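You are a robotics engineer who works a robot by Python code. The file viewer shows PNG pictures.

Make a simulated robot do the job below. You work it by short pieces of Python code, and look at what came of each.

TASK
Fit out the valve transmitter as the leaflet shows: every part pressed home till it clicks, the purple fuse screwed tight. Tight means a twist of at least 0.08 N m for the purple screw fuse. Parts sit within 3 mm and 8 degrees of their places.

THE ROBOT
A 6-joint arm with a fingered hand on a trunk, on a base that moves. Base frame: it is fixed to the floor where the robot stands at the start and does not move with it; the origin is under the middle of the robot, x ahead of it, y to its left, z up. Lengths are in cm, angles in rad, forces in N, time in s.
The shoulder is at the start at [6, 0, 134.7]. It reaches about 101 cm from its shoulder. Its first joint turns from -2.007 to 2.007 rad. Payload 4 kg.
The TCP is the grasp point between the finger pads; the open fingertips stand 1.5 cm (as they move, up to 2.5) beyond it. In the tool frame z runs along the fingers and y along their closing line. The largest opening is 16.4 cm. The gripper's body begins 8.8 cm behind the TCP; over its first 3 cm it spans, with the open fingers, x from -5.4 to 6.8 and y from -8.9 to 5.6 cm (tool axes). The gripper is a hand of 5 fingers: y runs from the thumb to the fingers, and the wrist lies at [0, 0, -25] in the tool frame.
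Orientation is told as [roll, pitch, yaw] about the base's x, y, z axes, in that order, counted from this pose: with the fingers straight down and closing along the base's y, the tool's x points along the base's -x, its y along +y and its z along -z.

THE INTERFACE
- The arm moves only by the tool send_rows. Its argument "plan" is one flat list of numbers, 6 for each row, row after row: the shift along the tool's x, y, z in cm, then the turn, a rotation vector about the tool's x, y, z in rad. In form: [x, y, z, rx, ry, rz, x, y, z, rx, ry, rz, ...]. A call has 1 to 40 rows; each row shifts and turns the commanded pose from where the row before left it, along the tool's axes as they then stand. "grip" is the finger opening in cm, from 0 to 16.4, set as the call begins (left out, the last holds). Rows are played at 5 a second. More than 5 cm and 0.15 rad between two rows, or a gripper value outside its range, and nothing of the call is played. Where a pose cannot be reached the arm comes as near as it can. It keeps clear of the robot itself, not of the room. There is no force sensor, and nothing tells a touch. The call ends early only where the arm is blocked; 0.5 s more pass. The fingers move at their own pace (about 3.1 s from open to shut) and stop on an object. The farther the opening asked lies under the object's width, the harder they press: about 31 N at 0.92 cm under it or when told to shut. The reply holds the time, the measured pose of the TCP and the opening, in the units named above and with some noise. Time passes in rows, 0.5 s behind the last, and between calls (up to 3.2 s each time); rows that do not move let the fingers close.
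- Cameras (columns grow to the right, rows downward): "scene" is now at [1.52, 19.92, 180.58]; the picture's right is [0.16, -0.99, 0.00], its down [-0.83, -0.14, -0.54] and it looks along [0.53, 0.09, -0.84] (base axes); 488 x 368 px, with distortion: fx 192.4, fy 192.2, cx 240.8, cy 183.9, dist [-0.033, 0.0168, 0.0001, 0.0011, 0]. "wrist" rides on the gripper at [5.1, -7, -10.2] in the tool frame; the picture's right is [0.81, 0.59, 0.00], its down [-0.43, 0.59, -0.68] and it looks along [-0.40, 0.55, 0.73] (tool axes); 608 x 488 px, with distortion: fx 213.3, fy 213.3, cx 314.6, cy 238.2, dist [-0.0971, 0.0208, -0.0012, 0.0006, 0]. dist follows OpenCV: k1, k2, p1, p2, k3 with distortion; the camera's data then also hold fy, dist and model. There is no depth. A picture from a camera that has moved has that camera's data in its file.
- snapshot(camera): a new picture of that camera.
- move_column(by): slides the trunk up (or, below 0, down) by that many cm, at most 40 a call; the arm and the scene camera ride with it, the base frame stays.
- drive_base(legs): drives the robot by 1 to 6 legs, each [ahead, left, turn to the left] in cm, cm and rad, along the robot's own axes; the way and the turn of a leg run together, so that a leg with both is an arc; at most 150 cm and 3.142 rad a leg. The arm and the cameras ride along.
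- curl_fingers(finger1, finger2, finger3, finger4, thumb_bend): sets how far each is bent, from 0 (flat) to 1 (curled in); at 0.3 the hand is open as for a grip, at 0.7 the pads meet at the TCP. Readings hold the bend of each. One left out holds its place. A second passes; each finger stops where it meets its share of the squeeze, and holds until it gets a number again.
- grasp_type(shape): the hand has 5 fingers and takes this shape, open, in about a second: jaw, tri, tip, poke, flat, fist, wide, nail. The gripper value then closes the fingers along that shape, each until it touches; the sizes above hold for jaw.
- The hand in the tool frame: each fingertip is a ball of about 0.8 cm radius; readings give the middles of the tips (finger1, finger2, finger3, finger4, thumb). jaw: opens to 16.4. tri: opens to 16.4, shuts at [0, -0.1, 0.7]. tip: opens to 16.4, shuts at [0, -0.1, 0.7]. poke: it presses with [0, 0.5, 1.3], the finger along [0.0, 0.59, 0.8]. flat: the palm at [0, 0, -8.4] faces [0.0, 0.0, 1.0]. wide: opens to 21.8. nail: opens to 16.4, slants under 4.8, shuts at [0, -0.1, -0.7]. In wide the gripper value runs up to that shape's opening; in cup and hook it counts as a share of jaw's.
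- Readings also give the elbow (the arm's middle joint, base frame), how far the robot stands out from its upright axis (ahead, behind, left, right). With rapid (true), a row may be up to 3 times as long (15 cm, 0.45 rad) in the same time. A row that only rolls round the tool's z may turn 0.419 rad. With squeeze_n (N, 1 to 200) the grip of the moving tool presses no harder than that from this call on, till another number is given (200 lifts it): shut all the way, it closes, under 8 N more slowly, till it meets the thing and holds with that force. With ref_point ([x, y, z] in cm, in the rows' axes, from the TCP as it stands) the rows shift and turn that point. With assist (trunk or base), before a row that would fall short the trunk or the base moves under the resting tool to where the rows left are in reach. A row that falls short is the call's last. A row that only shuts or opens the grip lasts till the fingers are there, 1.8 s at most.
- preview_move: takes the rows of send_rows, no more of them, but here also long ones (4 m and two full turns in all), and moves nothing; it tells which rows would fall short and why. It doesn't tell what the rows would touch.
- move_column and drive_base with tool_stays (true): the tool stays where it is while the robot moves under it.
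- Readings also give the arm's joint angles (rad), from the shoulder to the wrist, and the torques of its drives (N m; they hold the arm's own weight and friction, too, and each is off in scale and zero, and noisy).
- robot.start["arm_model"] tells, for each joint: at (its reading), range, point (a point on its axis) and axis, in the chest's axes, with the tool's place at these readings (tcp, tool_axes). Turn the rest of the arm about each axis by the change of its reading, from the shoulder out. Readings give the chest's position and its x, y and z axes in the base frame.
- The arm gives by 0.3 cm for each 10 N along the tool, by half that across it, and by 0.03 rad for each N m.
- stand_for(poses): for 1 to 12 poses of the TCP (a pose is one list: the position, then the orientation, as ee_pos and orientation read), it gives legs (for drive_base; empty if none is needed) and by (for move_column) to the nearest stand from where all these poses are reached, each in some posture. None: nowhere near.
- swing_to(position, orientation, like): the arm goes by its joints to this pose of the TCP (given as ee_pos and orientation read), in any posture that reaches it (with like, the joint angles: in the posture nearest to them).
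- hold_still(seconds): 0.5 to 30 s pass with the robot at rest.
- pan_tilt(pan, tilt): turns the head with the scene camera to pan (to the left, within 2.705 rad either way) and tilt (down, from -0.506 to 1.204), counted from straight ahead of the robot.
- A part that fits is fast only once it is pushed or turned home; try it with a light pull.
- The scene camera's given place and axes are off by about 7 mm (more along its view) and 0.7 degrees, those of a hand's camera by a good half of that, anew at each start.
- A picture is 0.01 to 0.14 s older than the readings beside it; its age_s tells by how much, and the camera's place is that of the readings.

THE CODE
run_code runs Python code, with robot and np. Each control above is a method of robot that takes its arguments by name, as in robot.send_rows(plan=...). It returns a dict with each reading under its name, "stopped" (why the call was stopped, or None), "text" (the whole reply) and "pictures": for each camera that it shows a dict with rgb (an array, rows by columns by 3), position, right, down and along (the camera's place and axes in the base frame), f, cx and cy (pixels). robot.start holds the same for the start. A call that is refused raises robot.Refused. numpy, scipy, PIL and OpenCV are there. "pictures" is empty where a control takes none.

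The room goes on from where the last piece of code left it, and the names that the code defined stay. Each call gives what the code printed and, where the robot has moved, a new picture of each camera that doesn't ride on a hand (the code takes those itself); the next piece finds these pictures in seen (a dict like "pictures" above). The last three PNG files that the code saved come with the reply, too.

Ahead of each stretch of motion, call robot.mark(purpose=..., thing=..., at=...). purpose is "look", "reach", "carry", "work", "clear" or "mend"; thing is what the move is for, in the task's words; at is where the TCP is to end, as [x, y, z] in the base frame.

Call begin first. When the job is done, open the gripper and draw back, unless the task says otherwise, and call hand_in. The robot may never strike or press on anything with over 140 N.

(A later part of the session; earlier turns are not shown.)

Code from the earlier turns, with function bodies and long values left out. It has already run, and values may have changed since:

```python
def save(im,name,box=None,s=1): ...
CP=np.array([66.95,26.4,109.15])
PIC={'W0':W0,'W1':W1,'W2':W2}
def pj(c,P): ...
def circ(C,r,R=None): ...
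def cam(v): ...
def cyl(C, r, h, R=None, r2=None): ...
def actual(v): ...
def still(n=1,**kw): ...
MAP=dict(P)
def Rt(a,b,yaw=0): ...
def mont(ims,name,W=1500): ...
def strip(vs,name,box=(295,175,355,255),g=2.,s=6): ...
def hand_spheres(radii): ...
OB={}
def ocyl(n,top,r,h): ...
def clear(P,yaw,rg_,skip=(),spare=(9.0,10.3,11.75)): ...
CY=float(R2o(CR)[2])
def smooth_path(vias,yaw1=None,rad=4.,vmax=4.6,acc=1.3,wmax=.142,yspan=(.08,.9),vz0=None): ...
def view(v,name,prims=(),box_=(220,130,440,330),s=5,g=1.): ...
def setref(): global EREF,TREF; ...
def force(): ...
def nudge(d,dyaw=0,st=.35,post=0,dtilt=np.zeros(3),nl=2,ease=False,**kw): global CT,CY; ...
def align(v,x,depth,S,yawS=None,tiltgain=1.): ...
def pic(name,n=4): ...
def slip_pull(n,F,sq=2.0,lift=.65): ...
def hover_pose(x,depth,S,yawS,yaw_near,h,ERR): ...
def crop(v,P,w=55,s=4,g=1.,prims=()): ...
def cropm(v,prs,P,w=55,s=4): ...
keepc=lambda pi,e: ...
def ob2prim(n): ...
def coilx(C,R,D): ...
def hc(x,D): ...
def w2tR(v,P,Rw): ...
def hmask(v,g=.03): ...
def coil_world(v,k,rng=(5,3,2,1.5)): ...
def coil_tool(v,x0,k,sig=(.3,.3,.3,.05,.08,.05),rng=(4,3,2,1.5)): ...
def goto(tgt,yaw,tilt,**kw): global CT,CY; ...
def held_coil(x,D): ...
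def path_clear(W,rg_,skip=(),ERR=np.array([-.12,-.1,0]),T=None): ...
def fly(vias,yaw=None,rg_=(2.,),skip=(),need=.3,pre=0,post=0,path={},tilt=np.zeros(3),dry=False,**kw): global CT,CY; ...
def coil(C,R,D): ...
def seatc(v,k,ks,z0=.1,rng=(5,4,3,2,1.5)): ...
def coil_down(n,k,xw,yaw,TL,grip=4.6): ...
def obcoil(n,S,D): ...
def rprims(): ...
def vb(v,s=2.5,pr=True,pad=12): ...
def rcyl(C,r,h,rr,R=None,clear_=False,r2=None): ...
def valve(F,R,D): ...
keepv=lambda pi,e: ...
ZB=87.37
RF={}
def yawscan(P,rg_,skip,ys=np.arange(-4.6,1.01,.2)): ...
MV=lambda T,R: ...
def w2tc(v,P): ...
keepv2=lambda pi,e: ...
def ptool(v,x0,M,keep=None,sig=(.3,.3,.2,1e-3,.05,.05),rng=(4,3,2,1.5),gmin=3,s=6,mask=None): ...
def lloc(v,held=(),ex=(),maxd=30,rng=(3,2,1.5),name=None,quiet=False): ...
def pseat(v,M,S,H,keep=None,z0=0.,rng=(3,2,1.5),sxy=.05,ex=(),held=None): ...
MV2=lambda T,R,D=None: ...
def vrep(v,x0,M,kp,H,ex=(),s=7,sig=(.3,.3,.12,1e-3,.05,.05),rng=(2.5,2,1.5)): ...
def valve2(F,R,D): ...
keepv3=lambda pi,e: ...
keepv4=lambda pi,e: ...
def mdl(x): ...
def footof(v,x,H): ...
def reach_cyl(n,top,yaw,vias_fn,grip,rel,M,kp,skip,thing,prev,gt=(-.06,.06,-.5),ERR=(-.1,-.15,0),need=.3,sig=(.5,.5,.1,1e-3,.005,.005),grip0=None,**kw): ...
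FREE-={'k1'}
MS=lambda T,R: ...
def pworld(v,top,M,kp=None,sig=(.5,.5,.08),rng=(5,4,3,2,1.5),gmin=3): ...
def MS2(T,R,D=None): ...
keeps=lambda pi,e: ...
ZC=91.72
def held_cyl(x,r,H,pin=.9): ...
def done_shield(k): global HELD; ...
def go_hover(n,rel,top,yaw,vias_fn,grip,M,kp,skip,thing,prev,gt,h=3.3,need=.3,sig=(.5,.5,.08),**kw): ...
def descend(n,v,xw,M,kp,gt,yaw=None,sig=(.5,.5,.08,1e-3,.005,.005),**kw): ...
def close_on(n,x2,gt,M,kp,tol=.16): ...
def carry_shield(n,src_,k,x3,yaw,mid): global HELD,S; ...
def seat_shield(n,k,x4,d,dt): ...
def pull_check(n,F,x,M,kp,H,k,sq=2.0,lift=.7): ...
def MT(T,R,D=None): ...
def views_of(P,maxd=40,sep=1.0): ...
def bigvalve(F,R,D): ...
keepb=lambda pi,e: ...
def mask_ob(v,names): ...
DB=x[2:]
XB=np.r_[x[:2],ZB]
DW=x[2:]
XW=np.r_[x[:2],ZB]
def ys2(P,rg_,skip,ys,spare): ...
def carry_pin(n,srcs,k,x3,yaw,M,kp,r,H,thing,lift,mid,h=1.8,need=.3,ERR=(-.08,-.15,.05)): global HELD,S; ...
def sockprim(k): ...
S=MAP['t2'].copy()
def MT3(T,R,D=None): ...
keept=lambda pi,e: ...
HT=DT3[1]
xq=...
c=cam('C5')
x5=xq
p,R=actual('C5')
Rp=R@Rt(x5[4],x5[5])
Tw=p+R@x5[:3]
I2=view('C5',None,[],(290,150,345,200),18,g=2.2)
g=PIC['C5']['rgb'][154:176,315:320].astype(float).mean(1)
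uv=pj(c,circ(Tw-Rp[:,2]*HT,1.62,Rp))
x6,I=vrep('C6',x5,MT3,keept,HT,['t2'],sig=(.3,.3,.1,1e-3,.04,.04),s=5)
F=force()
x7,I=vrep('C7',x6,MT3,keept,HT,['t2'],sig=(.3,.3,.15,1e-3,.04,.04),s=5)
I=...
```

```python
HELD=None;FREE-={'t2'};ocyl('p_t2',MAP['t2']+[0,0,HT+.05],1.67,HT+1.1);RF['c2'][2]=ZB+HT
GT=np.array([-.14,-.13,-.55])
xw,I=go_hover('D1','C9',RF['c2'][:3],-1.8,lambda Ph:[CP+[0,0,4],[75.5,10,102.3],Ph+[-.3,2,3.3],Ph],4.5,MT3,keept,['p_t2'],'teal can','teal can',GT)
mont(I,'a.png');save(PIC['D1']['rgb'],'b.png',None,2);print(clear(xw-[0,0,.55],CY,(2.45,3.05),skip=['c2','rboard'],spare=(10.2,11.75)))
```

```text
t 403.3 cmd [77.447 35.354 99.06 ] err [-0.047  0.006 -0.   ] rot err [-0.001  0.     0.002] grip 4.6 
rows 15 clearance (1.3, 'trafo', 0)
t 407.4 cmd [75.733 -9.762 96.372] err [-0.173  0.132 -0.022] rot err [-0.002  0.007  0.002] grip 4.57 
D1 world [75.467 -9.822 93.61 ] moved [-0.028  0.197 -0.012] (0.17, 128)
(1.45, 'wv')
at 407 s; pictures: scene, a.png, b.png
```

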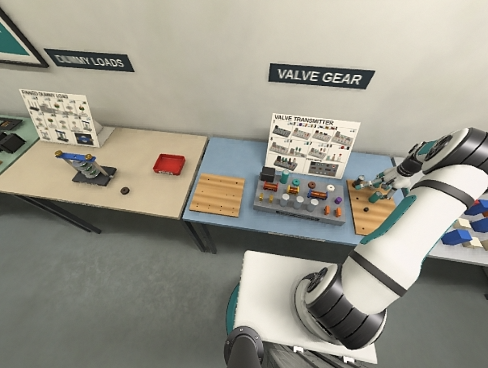

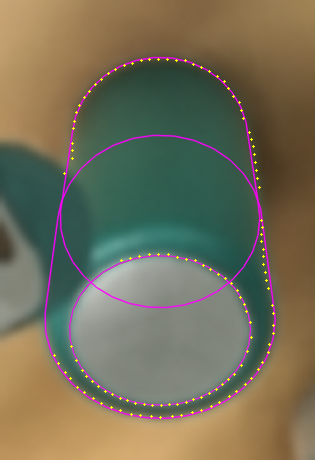

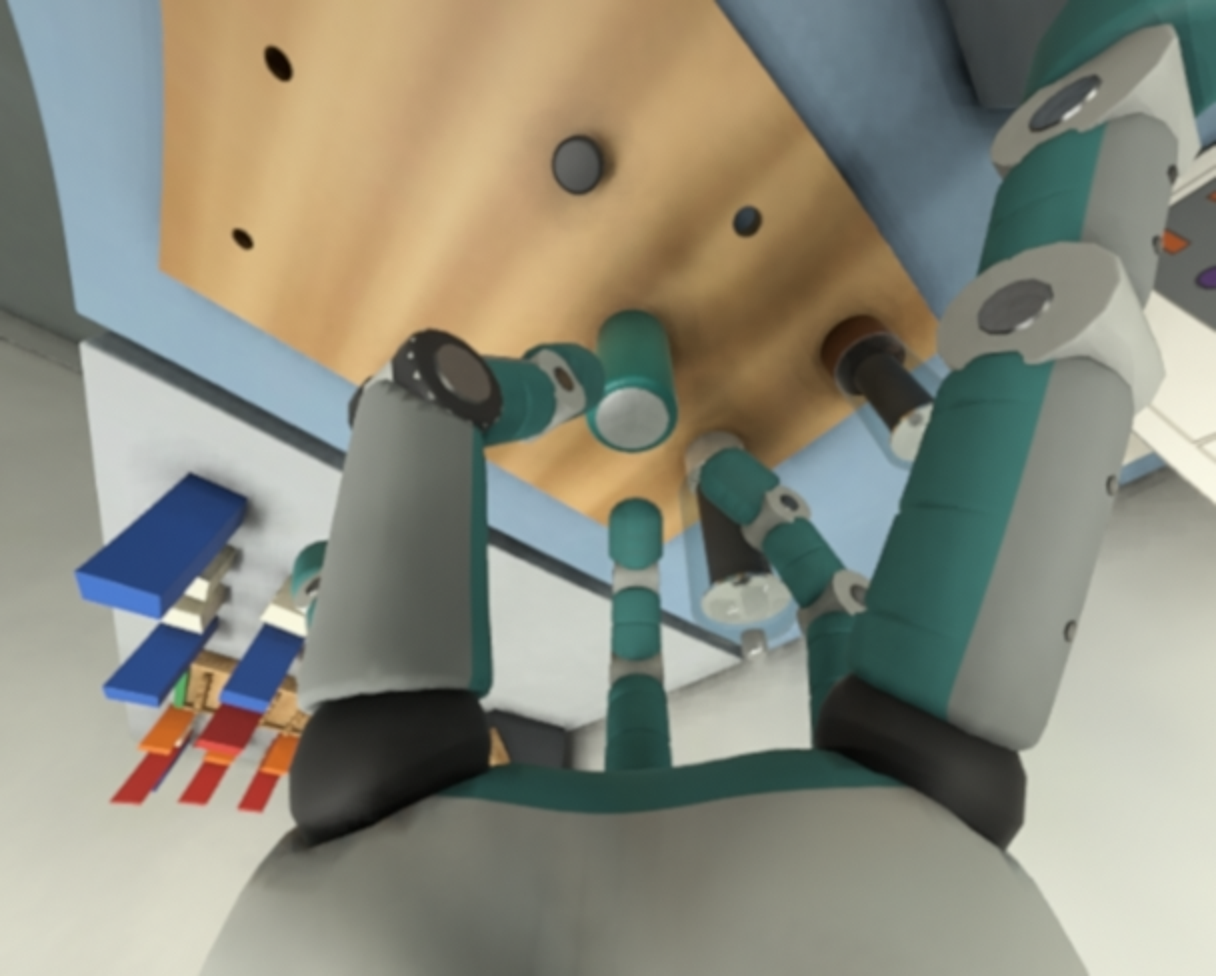

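```python
import inspect
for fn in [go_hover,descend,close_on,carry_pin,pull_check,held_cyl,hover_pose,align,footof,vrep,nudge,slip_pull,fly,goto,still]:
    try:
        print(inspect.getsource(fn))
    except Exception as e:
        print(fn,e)
print(CP,CY,xw,GT,HT,S)
```

```text
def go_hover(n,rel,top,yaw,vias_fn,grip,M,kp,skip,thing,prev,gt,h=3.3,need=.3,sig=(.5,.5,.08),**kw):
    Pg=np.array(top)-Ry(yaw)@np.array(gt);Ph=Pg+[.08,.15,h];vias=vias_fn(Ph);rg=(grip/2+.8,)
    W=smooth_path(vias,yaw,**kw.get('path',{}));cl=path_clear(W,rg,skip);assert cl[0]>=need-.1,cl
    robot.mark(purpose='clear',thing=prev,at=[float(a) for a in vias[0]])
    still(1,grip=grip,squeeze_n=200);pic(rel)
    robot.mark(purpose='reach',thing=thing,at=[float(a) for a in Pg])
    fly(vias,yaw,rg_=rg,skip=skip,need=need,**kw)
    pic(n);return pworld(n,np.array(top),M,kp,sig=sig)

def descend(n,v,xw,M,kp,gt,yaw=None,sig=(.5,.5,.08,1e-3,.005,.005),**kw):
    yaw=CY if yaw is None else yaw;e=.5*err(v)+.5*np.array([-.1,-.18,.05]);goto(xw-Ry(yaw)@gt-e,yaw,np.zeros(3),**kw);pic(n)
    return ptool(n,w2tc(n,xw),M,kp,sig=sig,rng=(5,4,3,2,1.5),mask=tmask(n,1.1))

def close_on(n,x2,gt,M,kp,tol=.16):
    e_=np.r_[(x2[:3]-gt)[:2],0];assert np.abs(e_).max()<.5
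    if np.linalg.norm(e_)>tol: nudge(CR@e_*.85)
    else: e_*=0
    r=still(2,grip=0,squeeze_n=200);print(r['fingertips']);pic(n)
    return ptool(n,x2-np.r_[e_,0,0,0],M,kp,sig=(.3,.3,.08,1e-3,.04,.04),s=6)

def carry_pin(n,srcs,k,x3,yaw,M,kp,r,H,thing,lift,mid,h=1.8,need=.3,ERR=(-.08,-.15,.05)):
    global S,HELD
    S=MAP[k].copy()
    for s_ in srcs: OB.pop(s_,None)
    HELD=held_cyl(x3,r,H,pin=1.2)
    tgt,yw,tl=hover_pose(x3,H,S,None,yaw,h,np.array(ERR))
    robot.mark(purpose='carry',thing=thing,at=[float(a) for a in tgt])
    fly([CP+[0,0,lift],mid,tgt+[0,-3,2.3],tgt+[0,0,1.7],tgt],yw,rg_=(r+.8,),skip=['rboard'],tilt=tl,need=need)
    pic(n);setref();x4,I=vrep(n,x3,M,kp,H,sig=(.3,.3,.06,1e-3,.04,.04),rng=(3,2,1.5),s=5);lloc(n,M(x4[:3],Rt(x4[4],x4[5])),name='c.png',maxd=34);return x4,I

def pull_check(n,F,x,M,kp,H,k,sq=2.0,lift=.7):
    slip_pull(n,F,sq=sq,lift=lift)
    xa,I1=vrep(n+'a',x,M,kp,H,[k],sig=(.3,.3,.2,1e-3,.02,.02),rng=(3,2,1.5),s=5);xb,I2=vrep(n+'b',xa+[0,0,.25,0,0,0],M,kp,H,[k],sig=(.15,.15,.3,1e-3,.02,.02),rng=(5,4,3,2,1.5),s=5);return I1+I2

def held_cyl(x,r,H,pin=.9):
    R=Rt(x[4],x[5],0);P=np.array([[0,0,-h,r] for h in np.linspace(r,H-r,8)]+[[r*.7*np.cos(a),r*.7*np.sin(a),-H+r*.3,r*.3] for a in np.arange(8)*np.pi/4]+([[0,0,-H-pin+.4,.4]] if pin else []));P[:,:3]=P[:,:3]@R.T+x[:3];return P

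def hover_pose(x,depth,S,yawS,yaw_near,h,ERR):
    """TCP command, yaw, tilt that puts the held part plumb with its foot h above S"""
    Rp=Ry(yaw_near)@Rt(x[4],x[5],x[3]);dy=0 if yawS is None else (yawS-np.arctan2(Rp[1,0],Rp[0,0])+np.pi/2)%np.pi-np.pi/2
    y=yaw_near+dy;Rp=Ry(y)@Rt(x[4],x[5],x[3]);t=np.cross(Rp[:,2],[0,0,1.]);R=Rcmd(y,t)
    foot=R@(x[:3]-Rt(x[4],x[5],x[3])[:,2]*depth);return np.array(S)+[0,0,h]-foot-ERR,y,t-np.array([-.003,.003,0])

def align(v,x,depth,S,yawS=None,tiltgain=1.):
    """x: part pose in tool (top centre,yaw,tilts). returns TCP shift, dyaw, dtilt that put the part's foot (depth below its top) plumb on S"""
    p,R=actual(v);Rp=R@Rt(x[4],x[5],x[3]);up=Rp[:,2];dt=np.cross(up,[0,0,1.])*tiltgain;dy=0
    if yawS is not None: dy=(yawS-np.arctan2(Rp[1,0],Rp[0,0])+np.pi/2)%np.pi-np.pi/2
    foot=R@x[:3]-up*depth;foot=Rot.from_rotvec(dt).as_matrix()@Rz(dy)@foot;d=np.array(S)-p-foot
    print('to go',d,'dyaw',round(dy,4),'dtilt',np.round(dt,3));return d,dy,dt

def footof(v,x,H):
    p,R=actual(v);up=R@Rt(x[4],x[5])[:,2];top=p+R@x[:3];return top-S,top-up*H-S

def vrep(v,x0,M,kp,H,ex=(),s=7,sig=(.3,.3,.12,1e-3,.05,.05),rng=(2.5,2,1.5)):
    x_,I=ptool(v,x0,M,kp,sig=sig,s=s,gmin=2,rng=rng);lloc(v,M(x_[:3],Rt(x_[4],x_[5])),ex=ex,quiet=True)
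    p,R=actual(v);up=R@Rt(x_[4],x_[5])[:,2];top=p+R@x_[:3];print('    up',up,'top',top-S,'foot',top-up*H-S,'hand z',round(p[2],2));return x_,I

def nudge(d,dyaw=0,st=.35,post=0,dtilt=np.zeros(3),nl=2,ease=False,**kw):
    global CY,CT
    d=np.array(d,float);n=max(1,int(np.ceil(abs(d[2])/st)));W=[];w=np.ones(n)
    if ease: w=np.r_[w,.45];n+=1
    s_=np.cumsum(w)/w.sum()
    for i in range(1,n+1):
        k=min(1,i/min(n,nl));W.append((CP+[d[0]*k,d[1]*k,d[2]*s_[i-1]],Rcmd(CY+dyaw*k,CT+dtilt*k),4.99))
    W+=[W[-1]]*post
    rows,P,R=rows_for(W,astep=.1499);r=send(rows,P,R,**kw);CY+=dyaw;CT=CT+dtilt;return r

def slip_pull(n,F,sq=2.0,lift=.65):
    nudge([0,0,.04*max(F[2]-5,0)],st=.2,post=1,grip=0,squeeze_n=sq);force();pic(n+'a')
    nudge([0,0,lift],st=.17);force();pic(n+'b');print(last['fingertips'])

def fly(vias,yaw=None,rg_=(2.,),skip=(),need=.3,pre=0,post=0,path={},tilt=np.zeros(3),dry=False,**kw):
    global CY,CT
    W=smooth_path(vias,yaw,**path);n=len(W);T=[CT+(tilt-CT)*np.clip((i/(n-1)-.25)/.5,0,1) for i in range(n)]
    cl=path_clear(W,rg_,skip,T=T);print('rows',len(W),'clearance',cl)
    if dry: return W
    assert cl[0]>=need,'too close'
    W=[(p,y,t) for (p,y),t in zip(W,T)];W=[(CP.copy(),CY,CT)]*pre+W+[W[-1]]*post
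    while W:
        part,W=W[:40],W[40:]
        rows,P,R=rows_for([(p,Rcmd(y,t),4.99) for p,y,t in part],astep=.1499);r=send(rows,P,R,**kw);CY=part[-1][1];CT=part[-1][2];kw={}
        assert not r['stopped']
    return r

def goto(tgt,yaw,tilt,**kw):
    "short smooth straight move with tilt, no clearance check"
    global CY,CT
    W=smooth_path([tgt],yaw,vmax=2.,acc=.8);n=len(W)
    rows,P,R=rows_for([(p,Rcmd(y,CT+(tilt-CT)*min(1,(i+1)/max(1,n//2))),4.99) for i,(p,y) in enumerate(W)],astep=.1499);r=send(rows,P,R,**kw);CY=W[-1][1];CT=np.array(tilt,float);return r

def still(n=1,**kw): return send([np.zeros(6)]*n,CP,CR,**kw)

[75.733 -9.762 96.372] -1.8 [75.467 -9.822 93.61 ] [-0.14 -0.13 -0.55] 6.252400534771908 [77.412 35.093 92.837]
at 407 s; pictures: none, as the robot has not moved
```

```python
x2,I=descend('D2','D1',xw,MT3,keept,GT)
print(x2)
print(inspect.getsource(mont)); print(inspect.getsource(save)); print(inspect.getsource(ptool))
mont(I)
```

```text
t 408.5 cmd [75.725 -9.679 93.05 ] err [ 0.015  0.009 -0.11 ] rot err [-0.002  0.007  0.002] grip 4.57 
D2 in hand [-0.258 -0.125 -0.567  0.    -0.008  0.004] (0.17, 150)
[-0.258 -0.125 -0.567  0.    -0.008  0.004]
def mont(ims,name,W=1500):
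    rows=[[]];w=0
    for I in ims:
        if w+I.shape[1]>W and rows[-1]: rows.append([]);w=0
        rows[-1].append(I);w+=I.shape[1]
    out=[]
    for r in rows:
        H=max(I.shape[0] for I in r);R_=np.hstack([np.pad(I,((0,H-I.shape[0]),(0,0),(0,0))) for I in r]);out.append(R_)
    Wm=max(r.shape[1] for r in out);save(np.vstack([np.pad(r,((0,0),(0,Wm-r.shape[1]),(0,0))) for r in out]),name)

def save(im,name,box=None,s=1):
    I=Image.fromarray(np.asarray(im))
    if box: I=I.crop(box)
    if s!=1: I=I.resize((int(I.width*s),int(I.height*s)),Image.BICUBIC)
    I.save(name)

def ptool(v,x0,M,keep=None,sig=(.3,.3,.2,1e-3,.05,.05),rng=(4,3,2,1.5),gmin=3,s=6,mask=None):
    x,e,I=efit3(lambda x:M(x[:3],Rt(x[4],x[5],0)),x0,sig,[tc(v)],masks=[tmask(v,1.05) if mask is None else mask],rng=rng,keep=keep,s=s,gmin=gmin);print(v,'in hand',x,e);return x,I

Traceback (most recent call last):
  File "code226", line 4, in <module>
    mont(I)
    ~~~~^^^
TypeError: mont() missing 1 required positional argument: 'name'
at 409 s; pictures: scene
```

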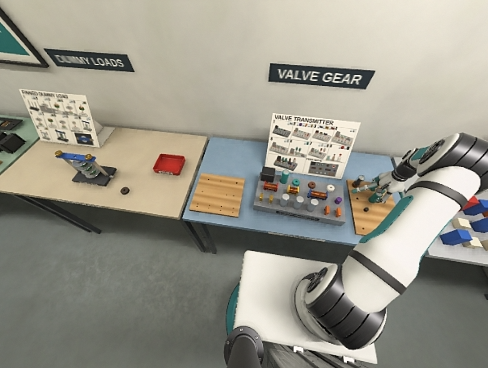

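```python
mont(I,'a.png'); save(PIC['D2']['rgb'],'b.png',s=1.6)
```

```text
at 409 s; pictures: a.png, b.png
```

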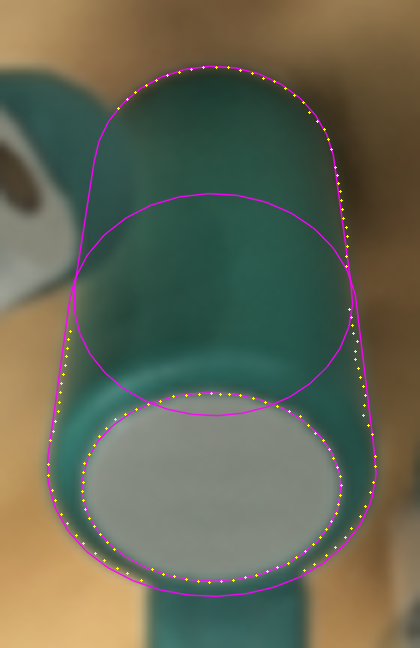

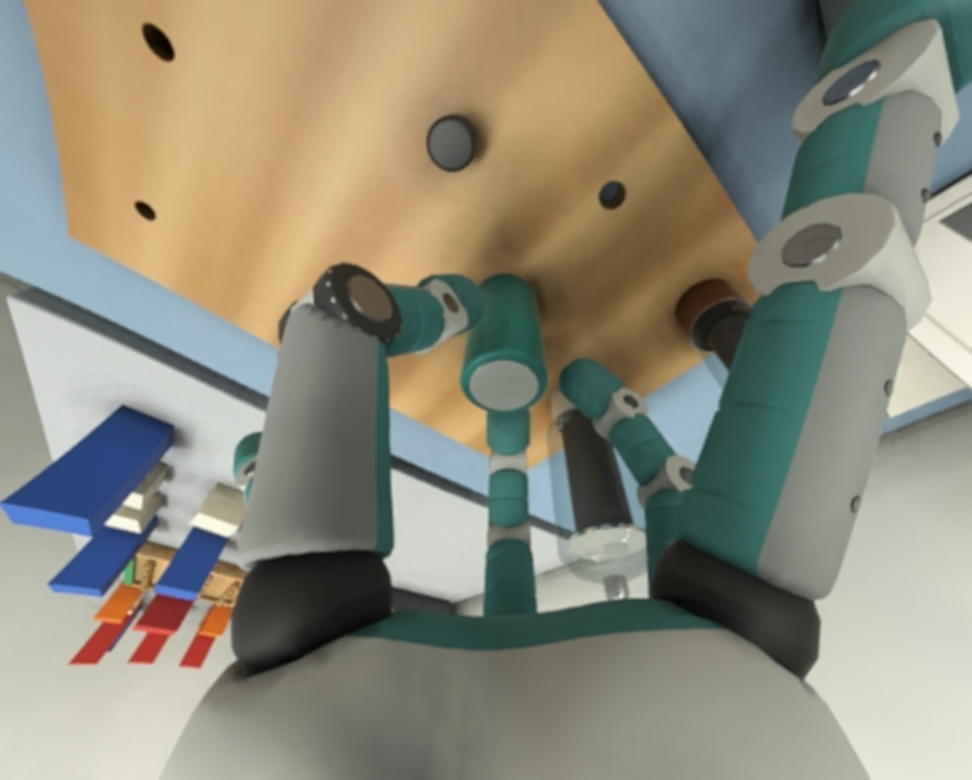

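```python
x3,I=close_on('D3',x2,GT,MT3,keept); mont(I,'a.png')
HELD_=held_cyl(x3,1.66,HT,pin=1.2)
tgt,yw,tl=hover_pose(x3,HT,MAP['t1'],None,-1.58,1.8,np.array([-.08,-.15,.05]));print(tgt,yw,tl)
print(OB.keys())
```

```text
t 410.0 cmd [75.725 -9.679 93.05 ] err [-0.005  0.009 -0.1  ] rot err [-0.002  0.007  0.002] grip 3.02 
[[10.57, -3.49, -0.52], [1.05, 1.59, 0.67], [-1.26, 1.75, 0.62], [-10.58, -3.32, -0.56], [0.04, -2.16, 0.58]]
D3 in hand [-0.277 -0.251 -0.71  -0.    -0.017  0.015] (0.17, 147)
[ 77.45   29.317 100.105] -1.58 [-0.012  0.014  0.   ]
dict_keys(['chassis', 'trafo', 'lboard', 'rboard', 's_brown', 's_t1', 's_t2', 's_k1', 's_k2', 's_k3', 's_white', 'fuse', 'leaflet', 'p_o2', 'p_w1', 'p_o1', 'p_w2', 'p_r', 'p_ra', 'p_rb', 'p_y', 'p_ya', 'p_yb', 'p_b', 'p_ba', 'p_bb', 'c2', 'bc', 'bv', 'wv', 'rc', 'blocks', 'p_k3', 'p_k2', 'p_k1', 'bvp', 'wvp', 'p_t2'])
at 410 s; pictures: scene, a.png
```

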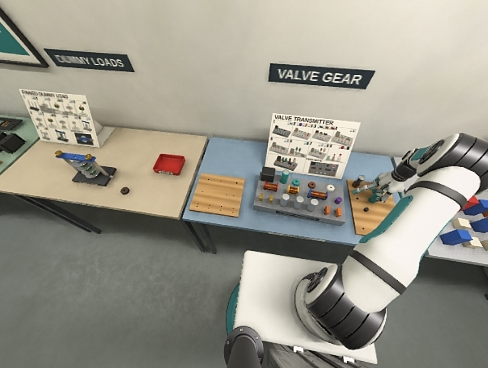

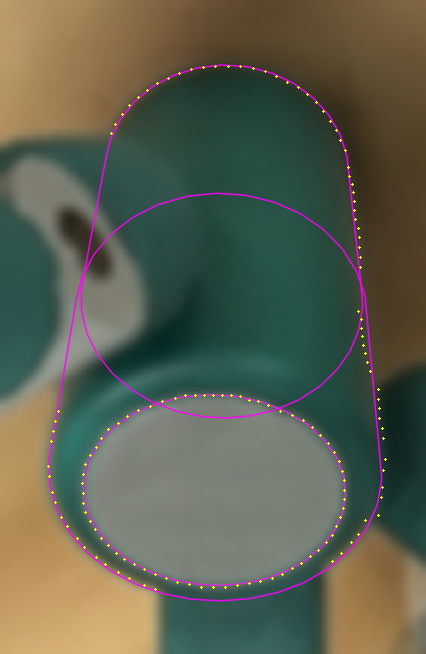

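```python
x4,I=carry_pin('D4',['c2'],'t1',x3,-1.58,MT3,keept,1.66,HT,'teal can',9.0,[76,10,102.8]); mont(I,'a.png'); save(PIC['D4']['rgb'],'b.png',s=1.6)
```

```text
rows 15 clearance (0.51, 'held-s_t1', 14)
t 414.3 cmd [ 77.45   29.317 100.105] err [ 0.03  -0.167  0.015] rot err [-0.003  0.003  0.004] grip 2.98 
D4 in hand [-0.318 -0.261 -0.756 -0.    -0.014  0.044] (0.16, 145)
    up [ 0.006 -0.026  1.   ] top [0.084 0.028 8.003] foot [0.045 0.189 1.753] hand z 100.06
lloc D4 [-0.004  0.003 -0.    -0.007  0.16  -0.056] (0.27, 658)
at 414 s; pictures: scene, c.png, a.png, b.png
```

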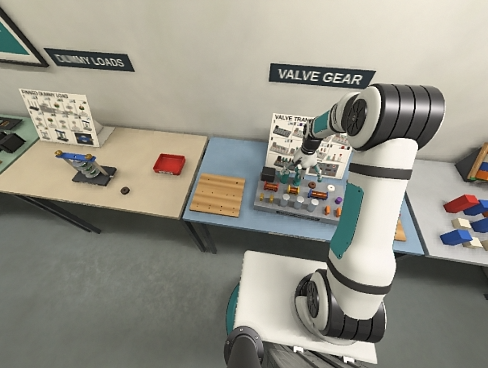

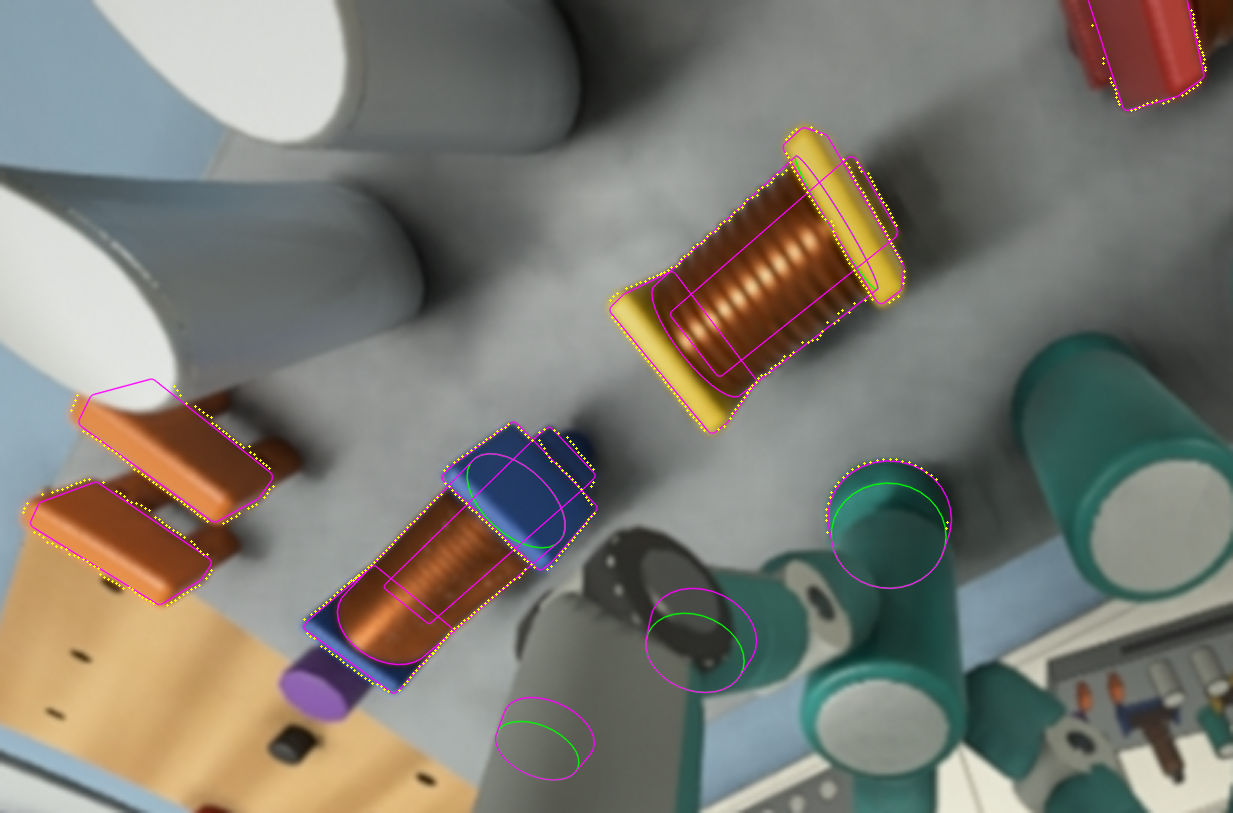

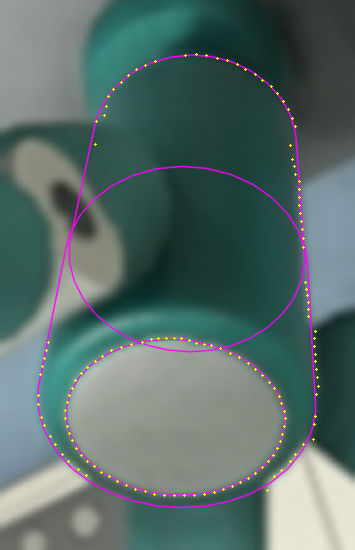

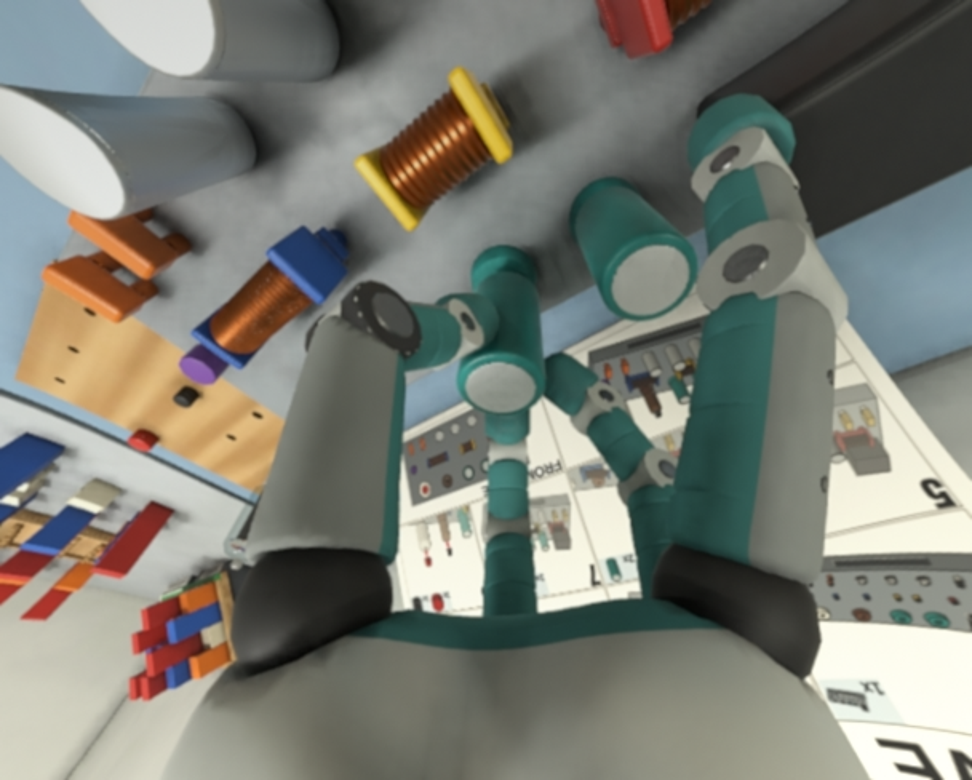

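```python
BI=np.array([-.14,.11,.18])
d,dy,dt=align('D4',x4,HT,S+BI,tiltgain=.8)
robot.mark(purpose='work',thing='teal can',at=[float(a) for a in CP+d])
nudge(d+[-.03,0,.4],dtilt=dt,ease=True);print(force());pic('D5')
x5,I=vrep('D5',x4,MT3,keept,HT,['t1'],sig=(.3,.3,.06,1e-3,.04,.04),rng=(3,2,1.5),s=5);mont(I,'a.png')
```

```text
to go [-0.212  0.034 -1.575] dyaw 0 dtilt [-0.021 -0.005  0.   ]
t 415.8 cmd [77.208 29.351 98.93 ] err [ 0.012 -0.071  0.11 ] rot err [ 0.002 -0.002  0.003] grip 2.97 
  force on hand [ 0.1 -0.2  6.2] lag [-0.018  0.096  0.095] tq [-0.7, -18.56, -0.58, -5.11, 0.12, -0.04, 0.23]
[ 0.093 -0.184  6.249]
D5 in hand [-0.315 -0.258 -0.784 -0.    -0.013  0.031] (0.16, 135)
    up [-0.003  0.002  1.   ] top [-0.172  0.112  6.953] foot [-0.155  0.098  0.7  ] hand z 98.98
at 416 s; pictures: scene, a.png
```

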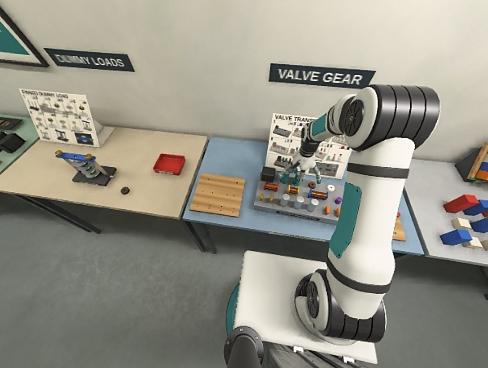

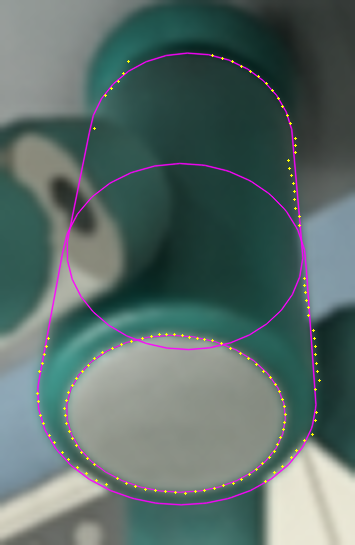

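```python
nudge([0,0,-1.38],st=.35,ease=True,post=1);F=force();pic('D6')
x6,I=vrep('D6',x5,MT3,keept,HT,['t1'],sig=(.3,.3,.15,1e-3,.04,.04),rng=(3,2,1.5),s=5);mont(I,'a.png')
```

```text
t 417.3 cmd [77.208 29.351 97.55 ] err [ 0.062 -0.001  0.78 ] rot err [-0.002  0.002  0.002] grip 3.05 
  force on hand [-1.1 -1.5 22.4] lag [0.032 0.166 0.765] tq [-1.49, -9.94, -0.51, -1.45, 0.38, -0.41, 0.23]
D6 in hand [-0.312 -0.25  -0.885 -0.    -0.009  0.032] (0.18, 144)
    up [0.003 0.003 1.   ] top [-0.137  0.104  6.345] foot [-0.155  0.088  0.092] hand z 98.27
at 417 s; pictures: scene, a.png
```

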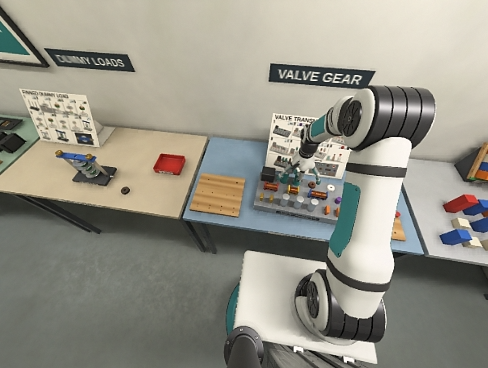

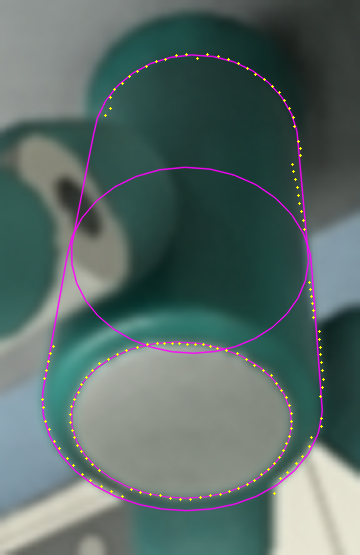

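```python
I=pull_check('D7',F,x6,MT3,keept,HT,'t1',sq=2.2);mont(I,'a.png')
```

```text
t 418.7 cmd [77.208 29.351 98.245] err [0.062 0.019 0.115] rot err [-0.001  0.003  0.005] grip 2.91 
  force on hand [ 0.5 -0.6  7.6] lag [0.032 0.186 0.1  ] tq [-0.94, -17.69, -0.31, -4.61, 0.21, 0.03, 0.28]
t 420.2 cmd [77.208 29.351 98.945] err [ 0.012  0.029 -0.125] rot err [-0.     0.009  0.004] grip 2.8 
  force on hand [ 0.4 -0.6 -2. ] lag [-0.018  0.196 -0.14 ] tq [-0.79, -21.29, 0.0, -8.34, 0.18, 0.17, 0.17]
[[10.41, -3.36, -0.39], [1.19, 1.75, 0.67], [-1.45, 2.03, 0.85], [-10.47, -3.43, -0.39], [-0.05, -2.4, 0.72]]
D7a in hand [-0.322 -0.285 -0.868 -0.    -0.017  0.034] (0.17, 146)
    up [0.001 0.002 1.   ] top [-0.163  0.118  6.415] foot [-0.166  0.103  0.163] hand z 98.35
D7b in hand [-0.337 -0.245 -0.488 -0.    -0.02   0.032] (0.14, 140)
    up [-0.     0.004  1.   ] top [-0.179  0.135  6.42 ] foot [-0.177  0.112  0.168] hand z 98.74
at 420 s; pictures: scene, a.png
```

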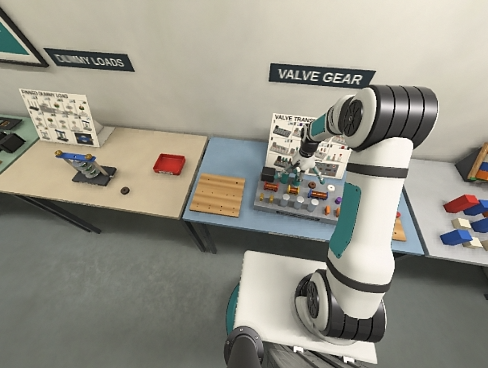

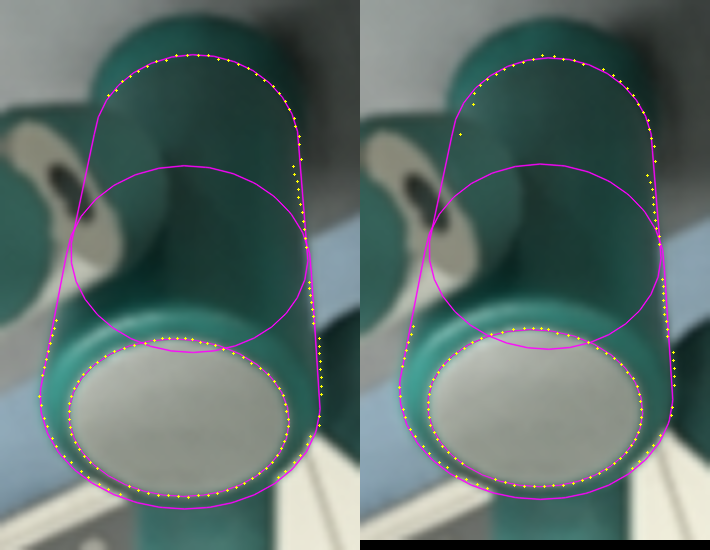

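```python
HELD=None;FREE-={'t1'};ocyl('p_t1',MAP['t1']+[0,0,HT+.05],1.67,HT+1.1)
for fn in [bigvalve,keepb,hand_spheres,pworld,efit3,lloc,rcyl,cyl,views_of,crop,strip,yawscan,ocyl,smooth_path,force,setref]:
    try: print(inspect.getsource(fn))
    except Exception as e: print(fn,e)
print(XB,DB,XW,DW,OB['bv'],OB['bvp'],OB['wv'],OB['wvp'])
save(PIC['D1']['rgb'],'b.png',s=2)
```

```text
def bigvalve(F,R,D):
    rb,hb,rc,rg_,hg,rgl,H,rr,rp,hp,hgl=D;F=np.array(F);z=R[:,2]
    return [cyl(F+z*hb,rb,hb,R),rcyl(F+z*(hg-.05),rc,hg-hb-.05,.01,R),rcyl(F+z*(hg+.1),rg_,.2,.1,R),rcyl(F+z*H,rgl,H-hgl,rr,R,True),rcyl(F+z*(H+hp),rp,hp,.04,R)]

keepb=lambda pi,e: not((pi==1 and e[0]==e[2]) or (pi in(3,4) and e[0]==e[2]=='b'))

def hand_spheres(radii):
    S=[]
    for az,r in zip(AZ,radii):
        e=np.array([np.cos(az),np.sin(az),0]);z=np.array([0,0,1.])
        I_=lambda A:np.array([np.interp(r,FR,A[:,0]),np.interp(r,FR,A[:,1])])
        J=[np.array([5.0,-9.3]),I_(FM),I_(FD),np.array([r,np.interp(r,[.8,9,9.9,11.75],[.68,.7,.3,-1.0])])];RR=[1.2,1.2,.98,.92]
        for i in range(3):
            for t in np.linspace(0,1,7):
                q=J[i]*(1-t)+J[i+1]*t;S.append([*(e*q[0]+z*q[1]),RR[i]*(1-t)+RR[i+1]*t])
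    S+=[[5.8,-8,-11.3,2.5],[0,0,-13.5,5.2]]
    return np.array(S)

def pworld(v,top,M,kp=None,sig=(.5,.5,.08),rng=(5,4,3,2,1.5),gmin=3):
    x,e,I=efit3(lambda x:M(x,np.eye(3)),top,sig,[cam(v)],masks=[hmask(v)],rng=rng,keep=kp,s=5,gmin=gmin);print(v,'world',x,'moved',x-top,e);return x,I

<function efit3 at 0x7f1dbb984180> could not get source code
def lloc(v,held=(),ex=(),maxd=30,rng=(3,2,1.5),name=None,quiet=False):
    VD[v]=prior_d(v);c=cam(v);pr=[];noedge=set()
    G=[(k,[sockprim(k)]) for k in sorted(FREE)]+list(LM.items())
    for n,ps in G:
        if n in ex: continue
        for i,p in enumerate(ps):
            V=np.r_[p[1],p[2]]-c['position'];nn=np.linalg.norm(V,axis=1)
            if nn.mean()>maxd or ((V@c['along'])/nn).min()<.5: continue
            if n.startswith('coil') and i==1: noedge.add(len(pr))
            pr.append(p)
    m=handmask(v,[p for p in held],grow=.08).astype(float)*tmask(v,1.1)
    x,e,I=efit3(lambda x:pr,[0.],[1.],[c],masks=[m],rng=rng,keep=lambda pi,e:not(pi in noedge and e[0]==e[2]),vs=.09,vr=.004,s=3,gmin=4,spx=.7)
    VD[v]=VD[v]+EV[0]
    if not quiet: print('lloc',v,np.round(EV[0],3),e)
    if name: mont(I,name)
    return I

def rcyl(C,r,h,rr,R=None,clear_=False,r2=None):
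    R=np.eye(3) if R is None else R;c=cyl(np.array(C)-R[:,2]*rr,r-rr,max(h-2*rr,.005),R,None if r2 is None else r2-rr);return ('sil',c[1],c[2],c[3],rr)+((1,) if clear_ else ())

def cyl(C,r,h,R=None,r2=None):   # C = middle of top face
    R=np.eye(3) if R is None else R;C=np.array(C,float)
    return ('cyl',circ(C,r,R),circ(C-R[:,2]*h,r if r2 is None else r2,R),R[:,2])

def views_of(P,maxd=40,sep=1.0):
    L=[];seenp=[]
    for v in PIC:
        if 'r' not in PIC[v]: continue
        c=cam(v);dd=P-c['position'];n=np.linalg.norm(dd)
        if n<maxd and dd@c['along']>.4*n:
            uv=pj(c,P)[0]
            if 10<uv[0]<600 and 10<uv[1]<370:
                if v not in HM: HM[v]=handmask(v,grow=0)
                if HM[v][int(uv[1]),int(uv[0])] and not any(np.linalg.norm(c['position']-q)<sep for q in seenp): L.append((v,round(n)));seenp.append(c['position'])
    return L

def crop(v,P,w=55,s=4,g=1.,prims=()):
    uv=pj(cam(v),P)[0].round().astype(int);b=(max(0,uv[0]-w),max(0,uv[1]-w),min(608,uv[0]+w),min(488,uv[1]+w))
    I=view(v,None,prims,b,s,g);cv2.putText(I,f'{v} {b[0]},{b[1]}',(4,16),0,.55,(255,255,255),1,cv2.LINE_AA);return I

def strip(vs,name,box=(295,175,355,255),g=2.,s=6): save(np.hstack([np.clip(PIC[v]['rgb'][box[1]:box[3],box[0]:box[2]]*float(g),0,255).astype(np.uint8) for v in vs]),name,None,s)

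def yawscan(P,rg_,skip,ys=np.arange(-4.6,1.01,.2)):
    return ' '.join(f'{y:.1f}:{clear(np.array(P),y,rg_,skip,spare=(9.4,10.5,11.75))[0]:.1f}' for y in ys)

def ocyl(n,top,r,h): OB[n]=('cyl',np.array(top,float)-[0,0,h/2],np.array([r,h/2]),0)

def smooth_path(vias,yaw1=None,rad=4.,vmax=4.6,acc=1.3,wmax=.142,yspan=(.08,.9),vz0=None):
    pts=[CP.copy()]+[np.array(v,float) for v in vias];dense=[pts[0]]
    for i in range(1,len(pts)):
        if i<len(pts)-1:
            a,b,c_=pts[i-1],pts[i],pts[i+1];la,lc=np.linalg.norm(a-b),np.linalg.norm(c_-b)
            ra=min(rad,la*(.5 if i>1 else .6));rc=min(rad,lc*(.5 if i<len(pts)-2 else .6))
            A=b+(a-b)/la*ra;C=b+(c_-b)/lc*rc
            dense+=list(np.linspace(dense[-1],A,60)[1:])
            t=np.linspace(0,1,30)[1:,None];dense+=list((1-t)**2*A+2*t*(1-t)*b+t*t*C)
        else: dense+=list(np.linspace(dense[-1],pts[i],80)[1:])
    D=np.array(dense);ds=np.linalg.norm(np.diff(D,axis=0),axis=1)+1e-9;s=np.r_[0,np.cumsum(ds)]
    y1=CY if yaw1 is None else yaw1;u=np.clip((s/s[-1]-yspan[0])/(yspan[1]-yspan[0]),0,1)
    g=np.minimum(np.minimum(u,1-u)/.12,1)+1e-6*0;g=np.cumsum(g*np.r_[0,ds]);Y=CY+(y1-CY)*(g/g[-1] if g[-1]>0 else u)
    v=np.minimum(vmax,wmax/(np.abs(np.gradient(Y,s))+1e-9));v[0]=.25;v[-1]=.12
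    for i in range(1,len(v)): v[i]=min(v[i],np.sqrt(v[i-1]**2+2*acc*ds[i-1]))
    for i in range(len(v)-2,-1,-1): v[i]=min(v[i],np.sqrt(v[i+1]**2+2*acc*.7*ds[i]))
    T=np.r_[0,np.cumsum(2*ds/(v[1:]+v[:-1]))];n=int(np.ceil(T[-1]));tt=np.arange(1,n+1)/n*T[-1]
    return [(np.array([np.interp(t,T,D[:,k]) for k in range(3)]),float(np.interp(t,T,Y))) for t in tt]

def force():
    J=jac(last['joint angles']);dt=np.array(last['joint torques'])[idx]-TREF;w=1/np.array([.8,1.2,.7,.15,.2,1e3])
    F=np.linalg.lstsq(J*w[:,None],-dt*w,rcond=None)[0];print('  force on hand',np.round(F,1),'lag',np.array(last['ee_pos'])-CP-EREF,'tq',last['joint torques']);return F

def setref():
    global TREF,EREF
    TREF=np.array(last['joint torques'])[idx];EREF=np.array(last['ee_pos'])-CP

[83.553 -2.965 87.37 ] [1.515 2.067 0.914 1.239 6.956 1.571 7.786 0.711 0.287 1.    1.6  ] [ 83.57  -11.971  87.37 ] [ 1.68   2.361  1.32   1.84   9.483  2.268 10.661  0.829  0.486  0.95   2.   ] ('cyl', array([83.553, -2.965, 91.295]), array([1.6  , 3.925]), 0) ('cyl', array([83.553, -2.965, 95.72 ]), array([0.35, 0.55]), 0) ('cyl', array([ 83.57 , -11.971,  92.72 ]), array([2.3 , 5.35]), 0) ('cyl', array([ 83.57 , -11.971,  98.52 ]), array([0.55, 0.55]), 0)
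at 420 s; pictures: b.png
```

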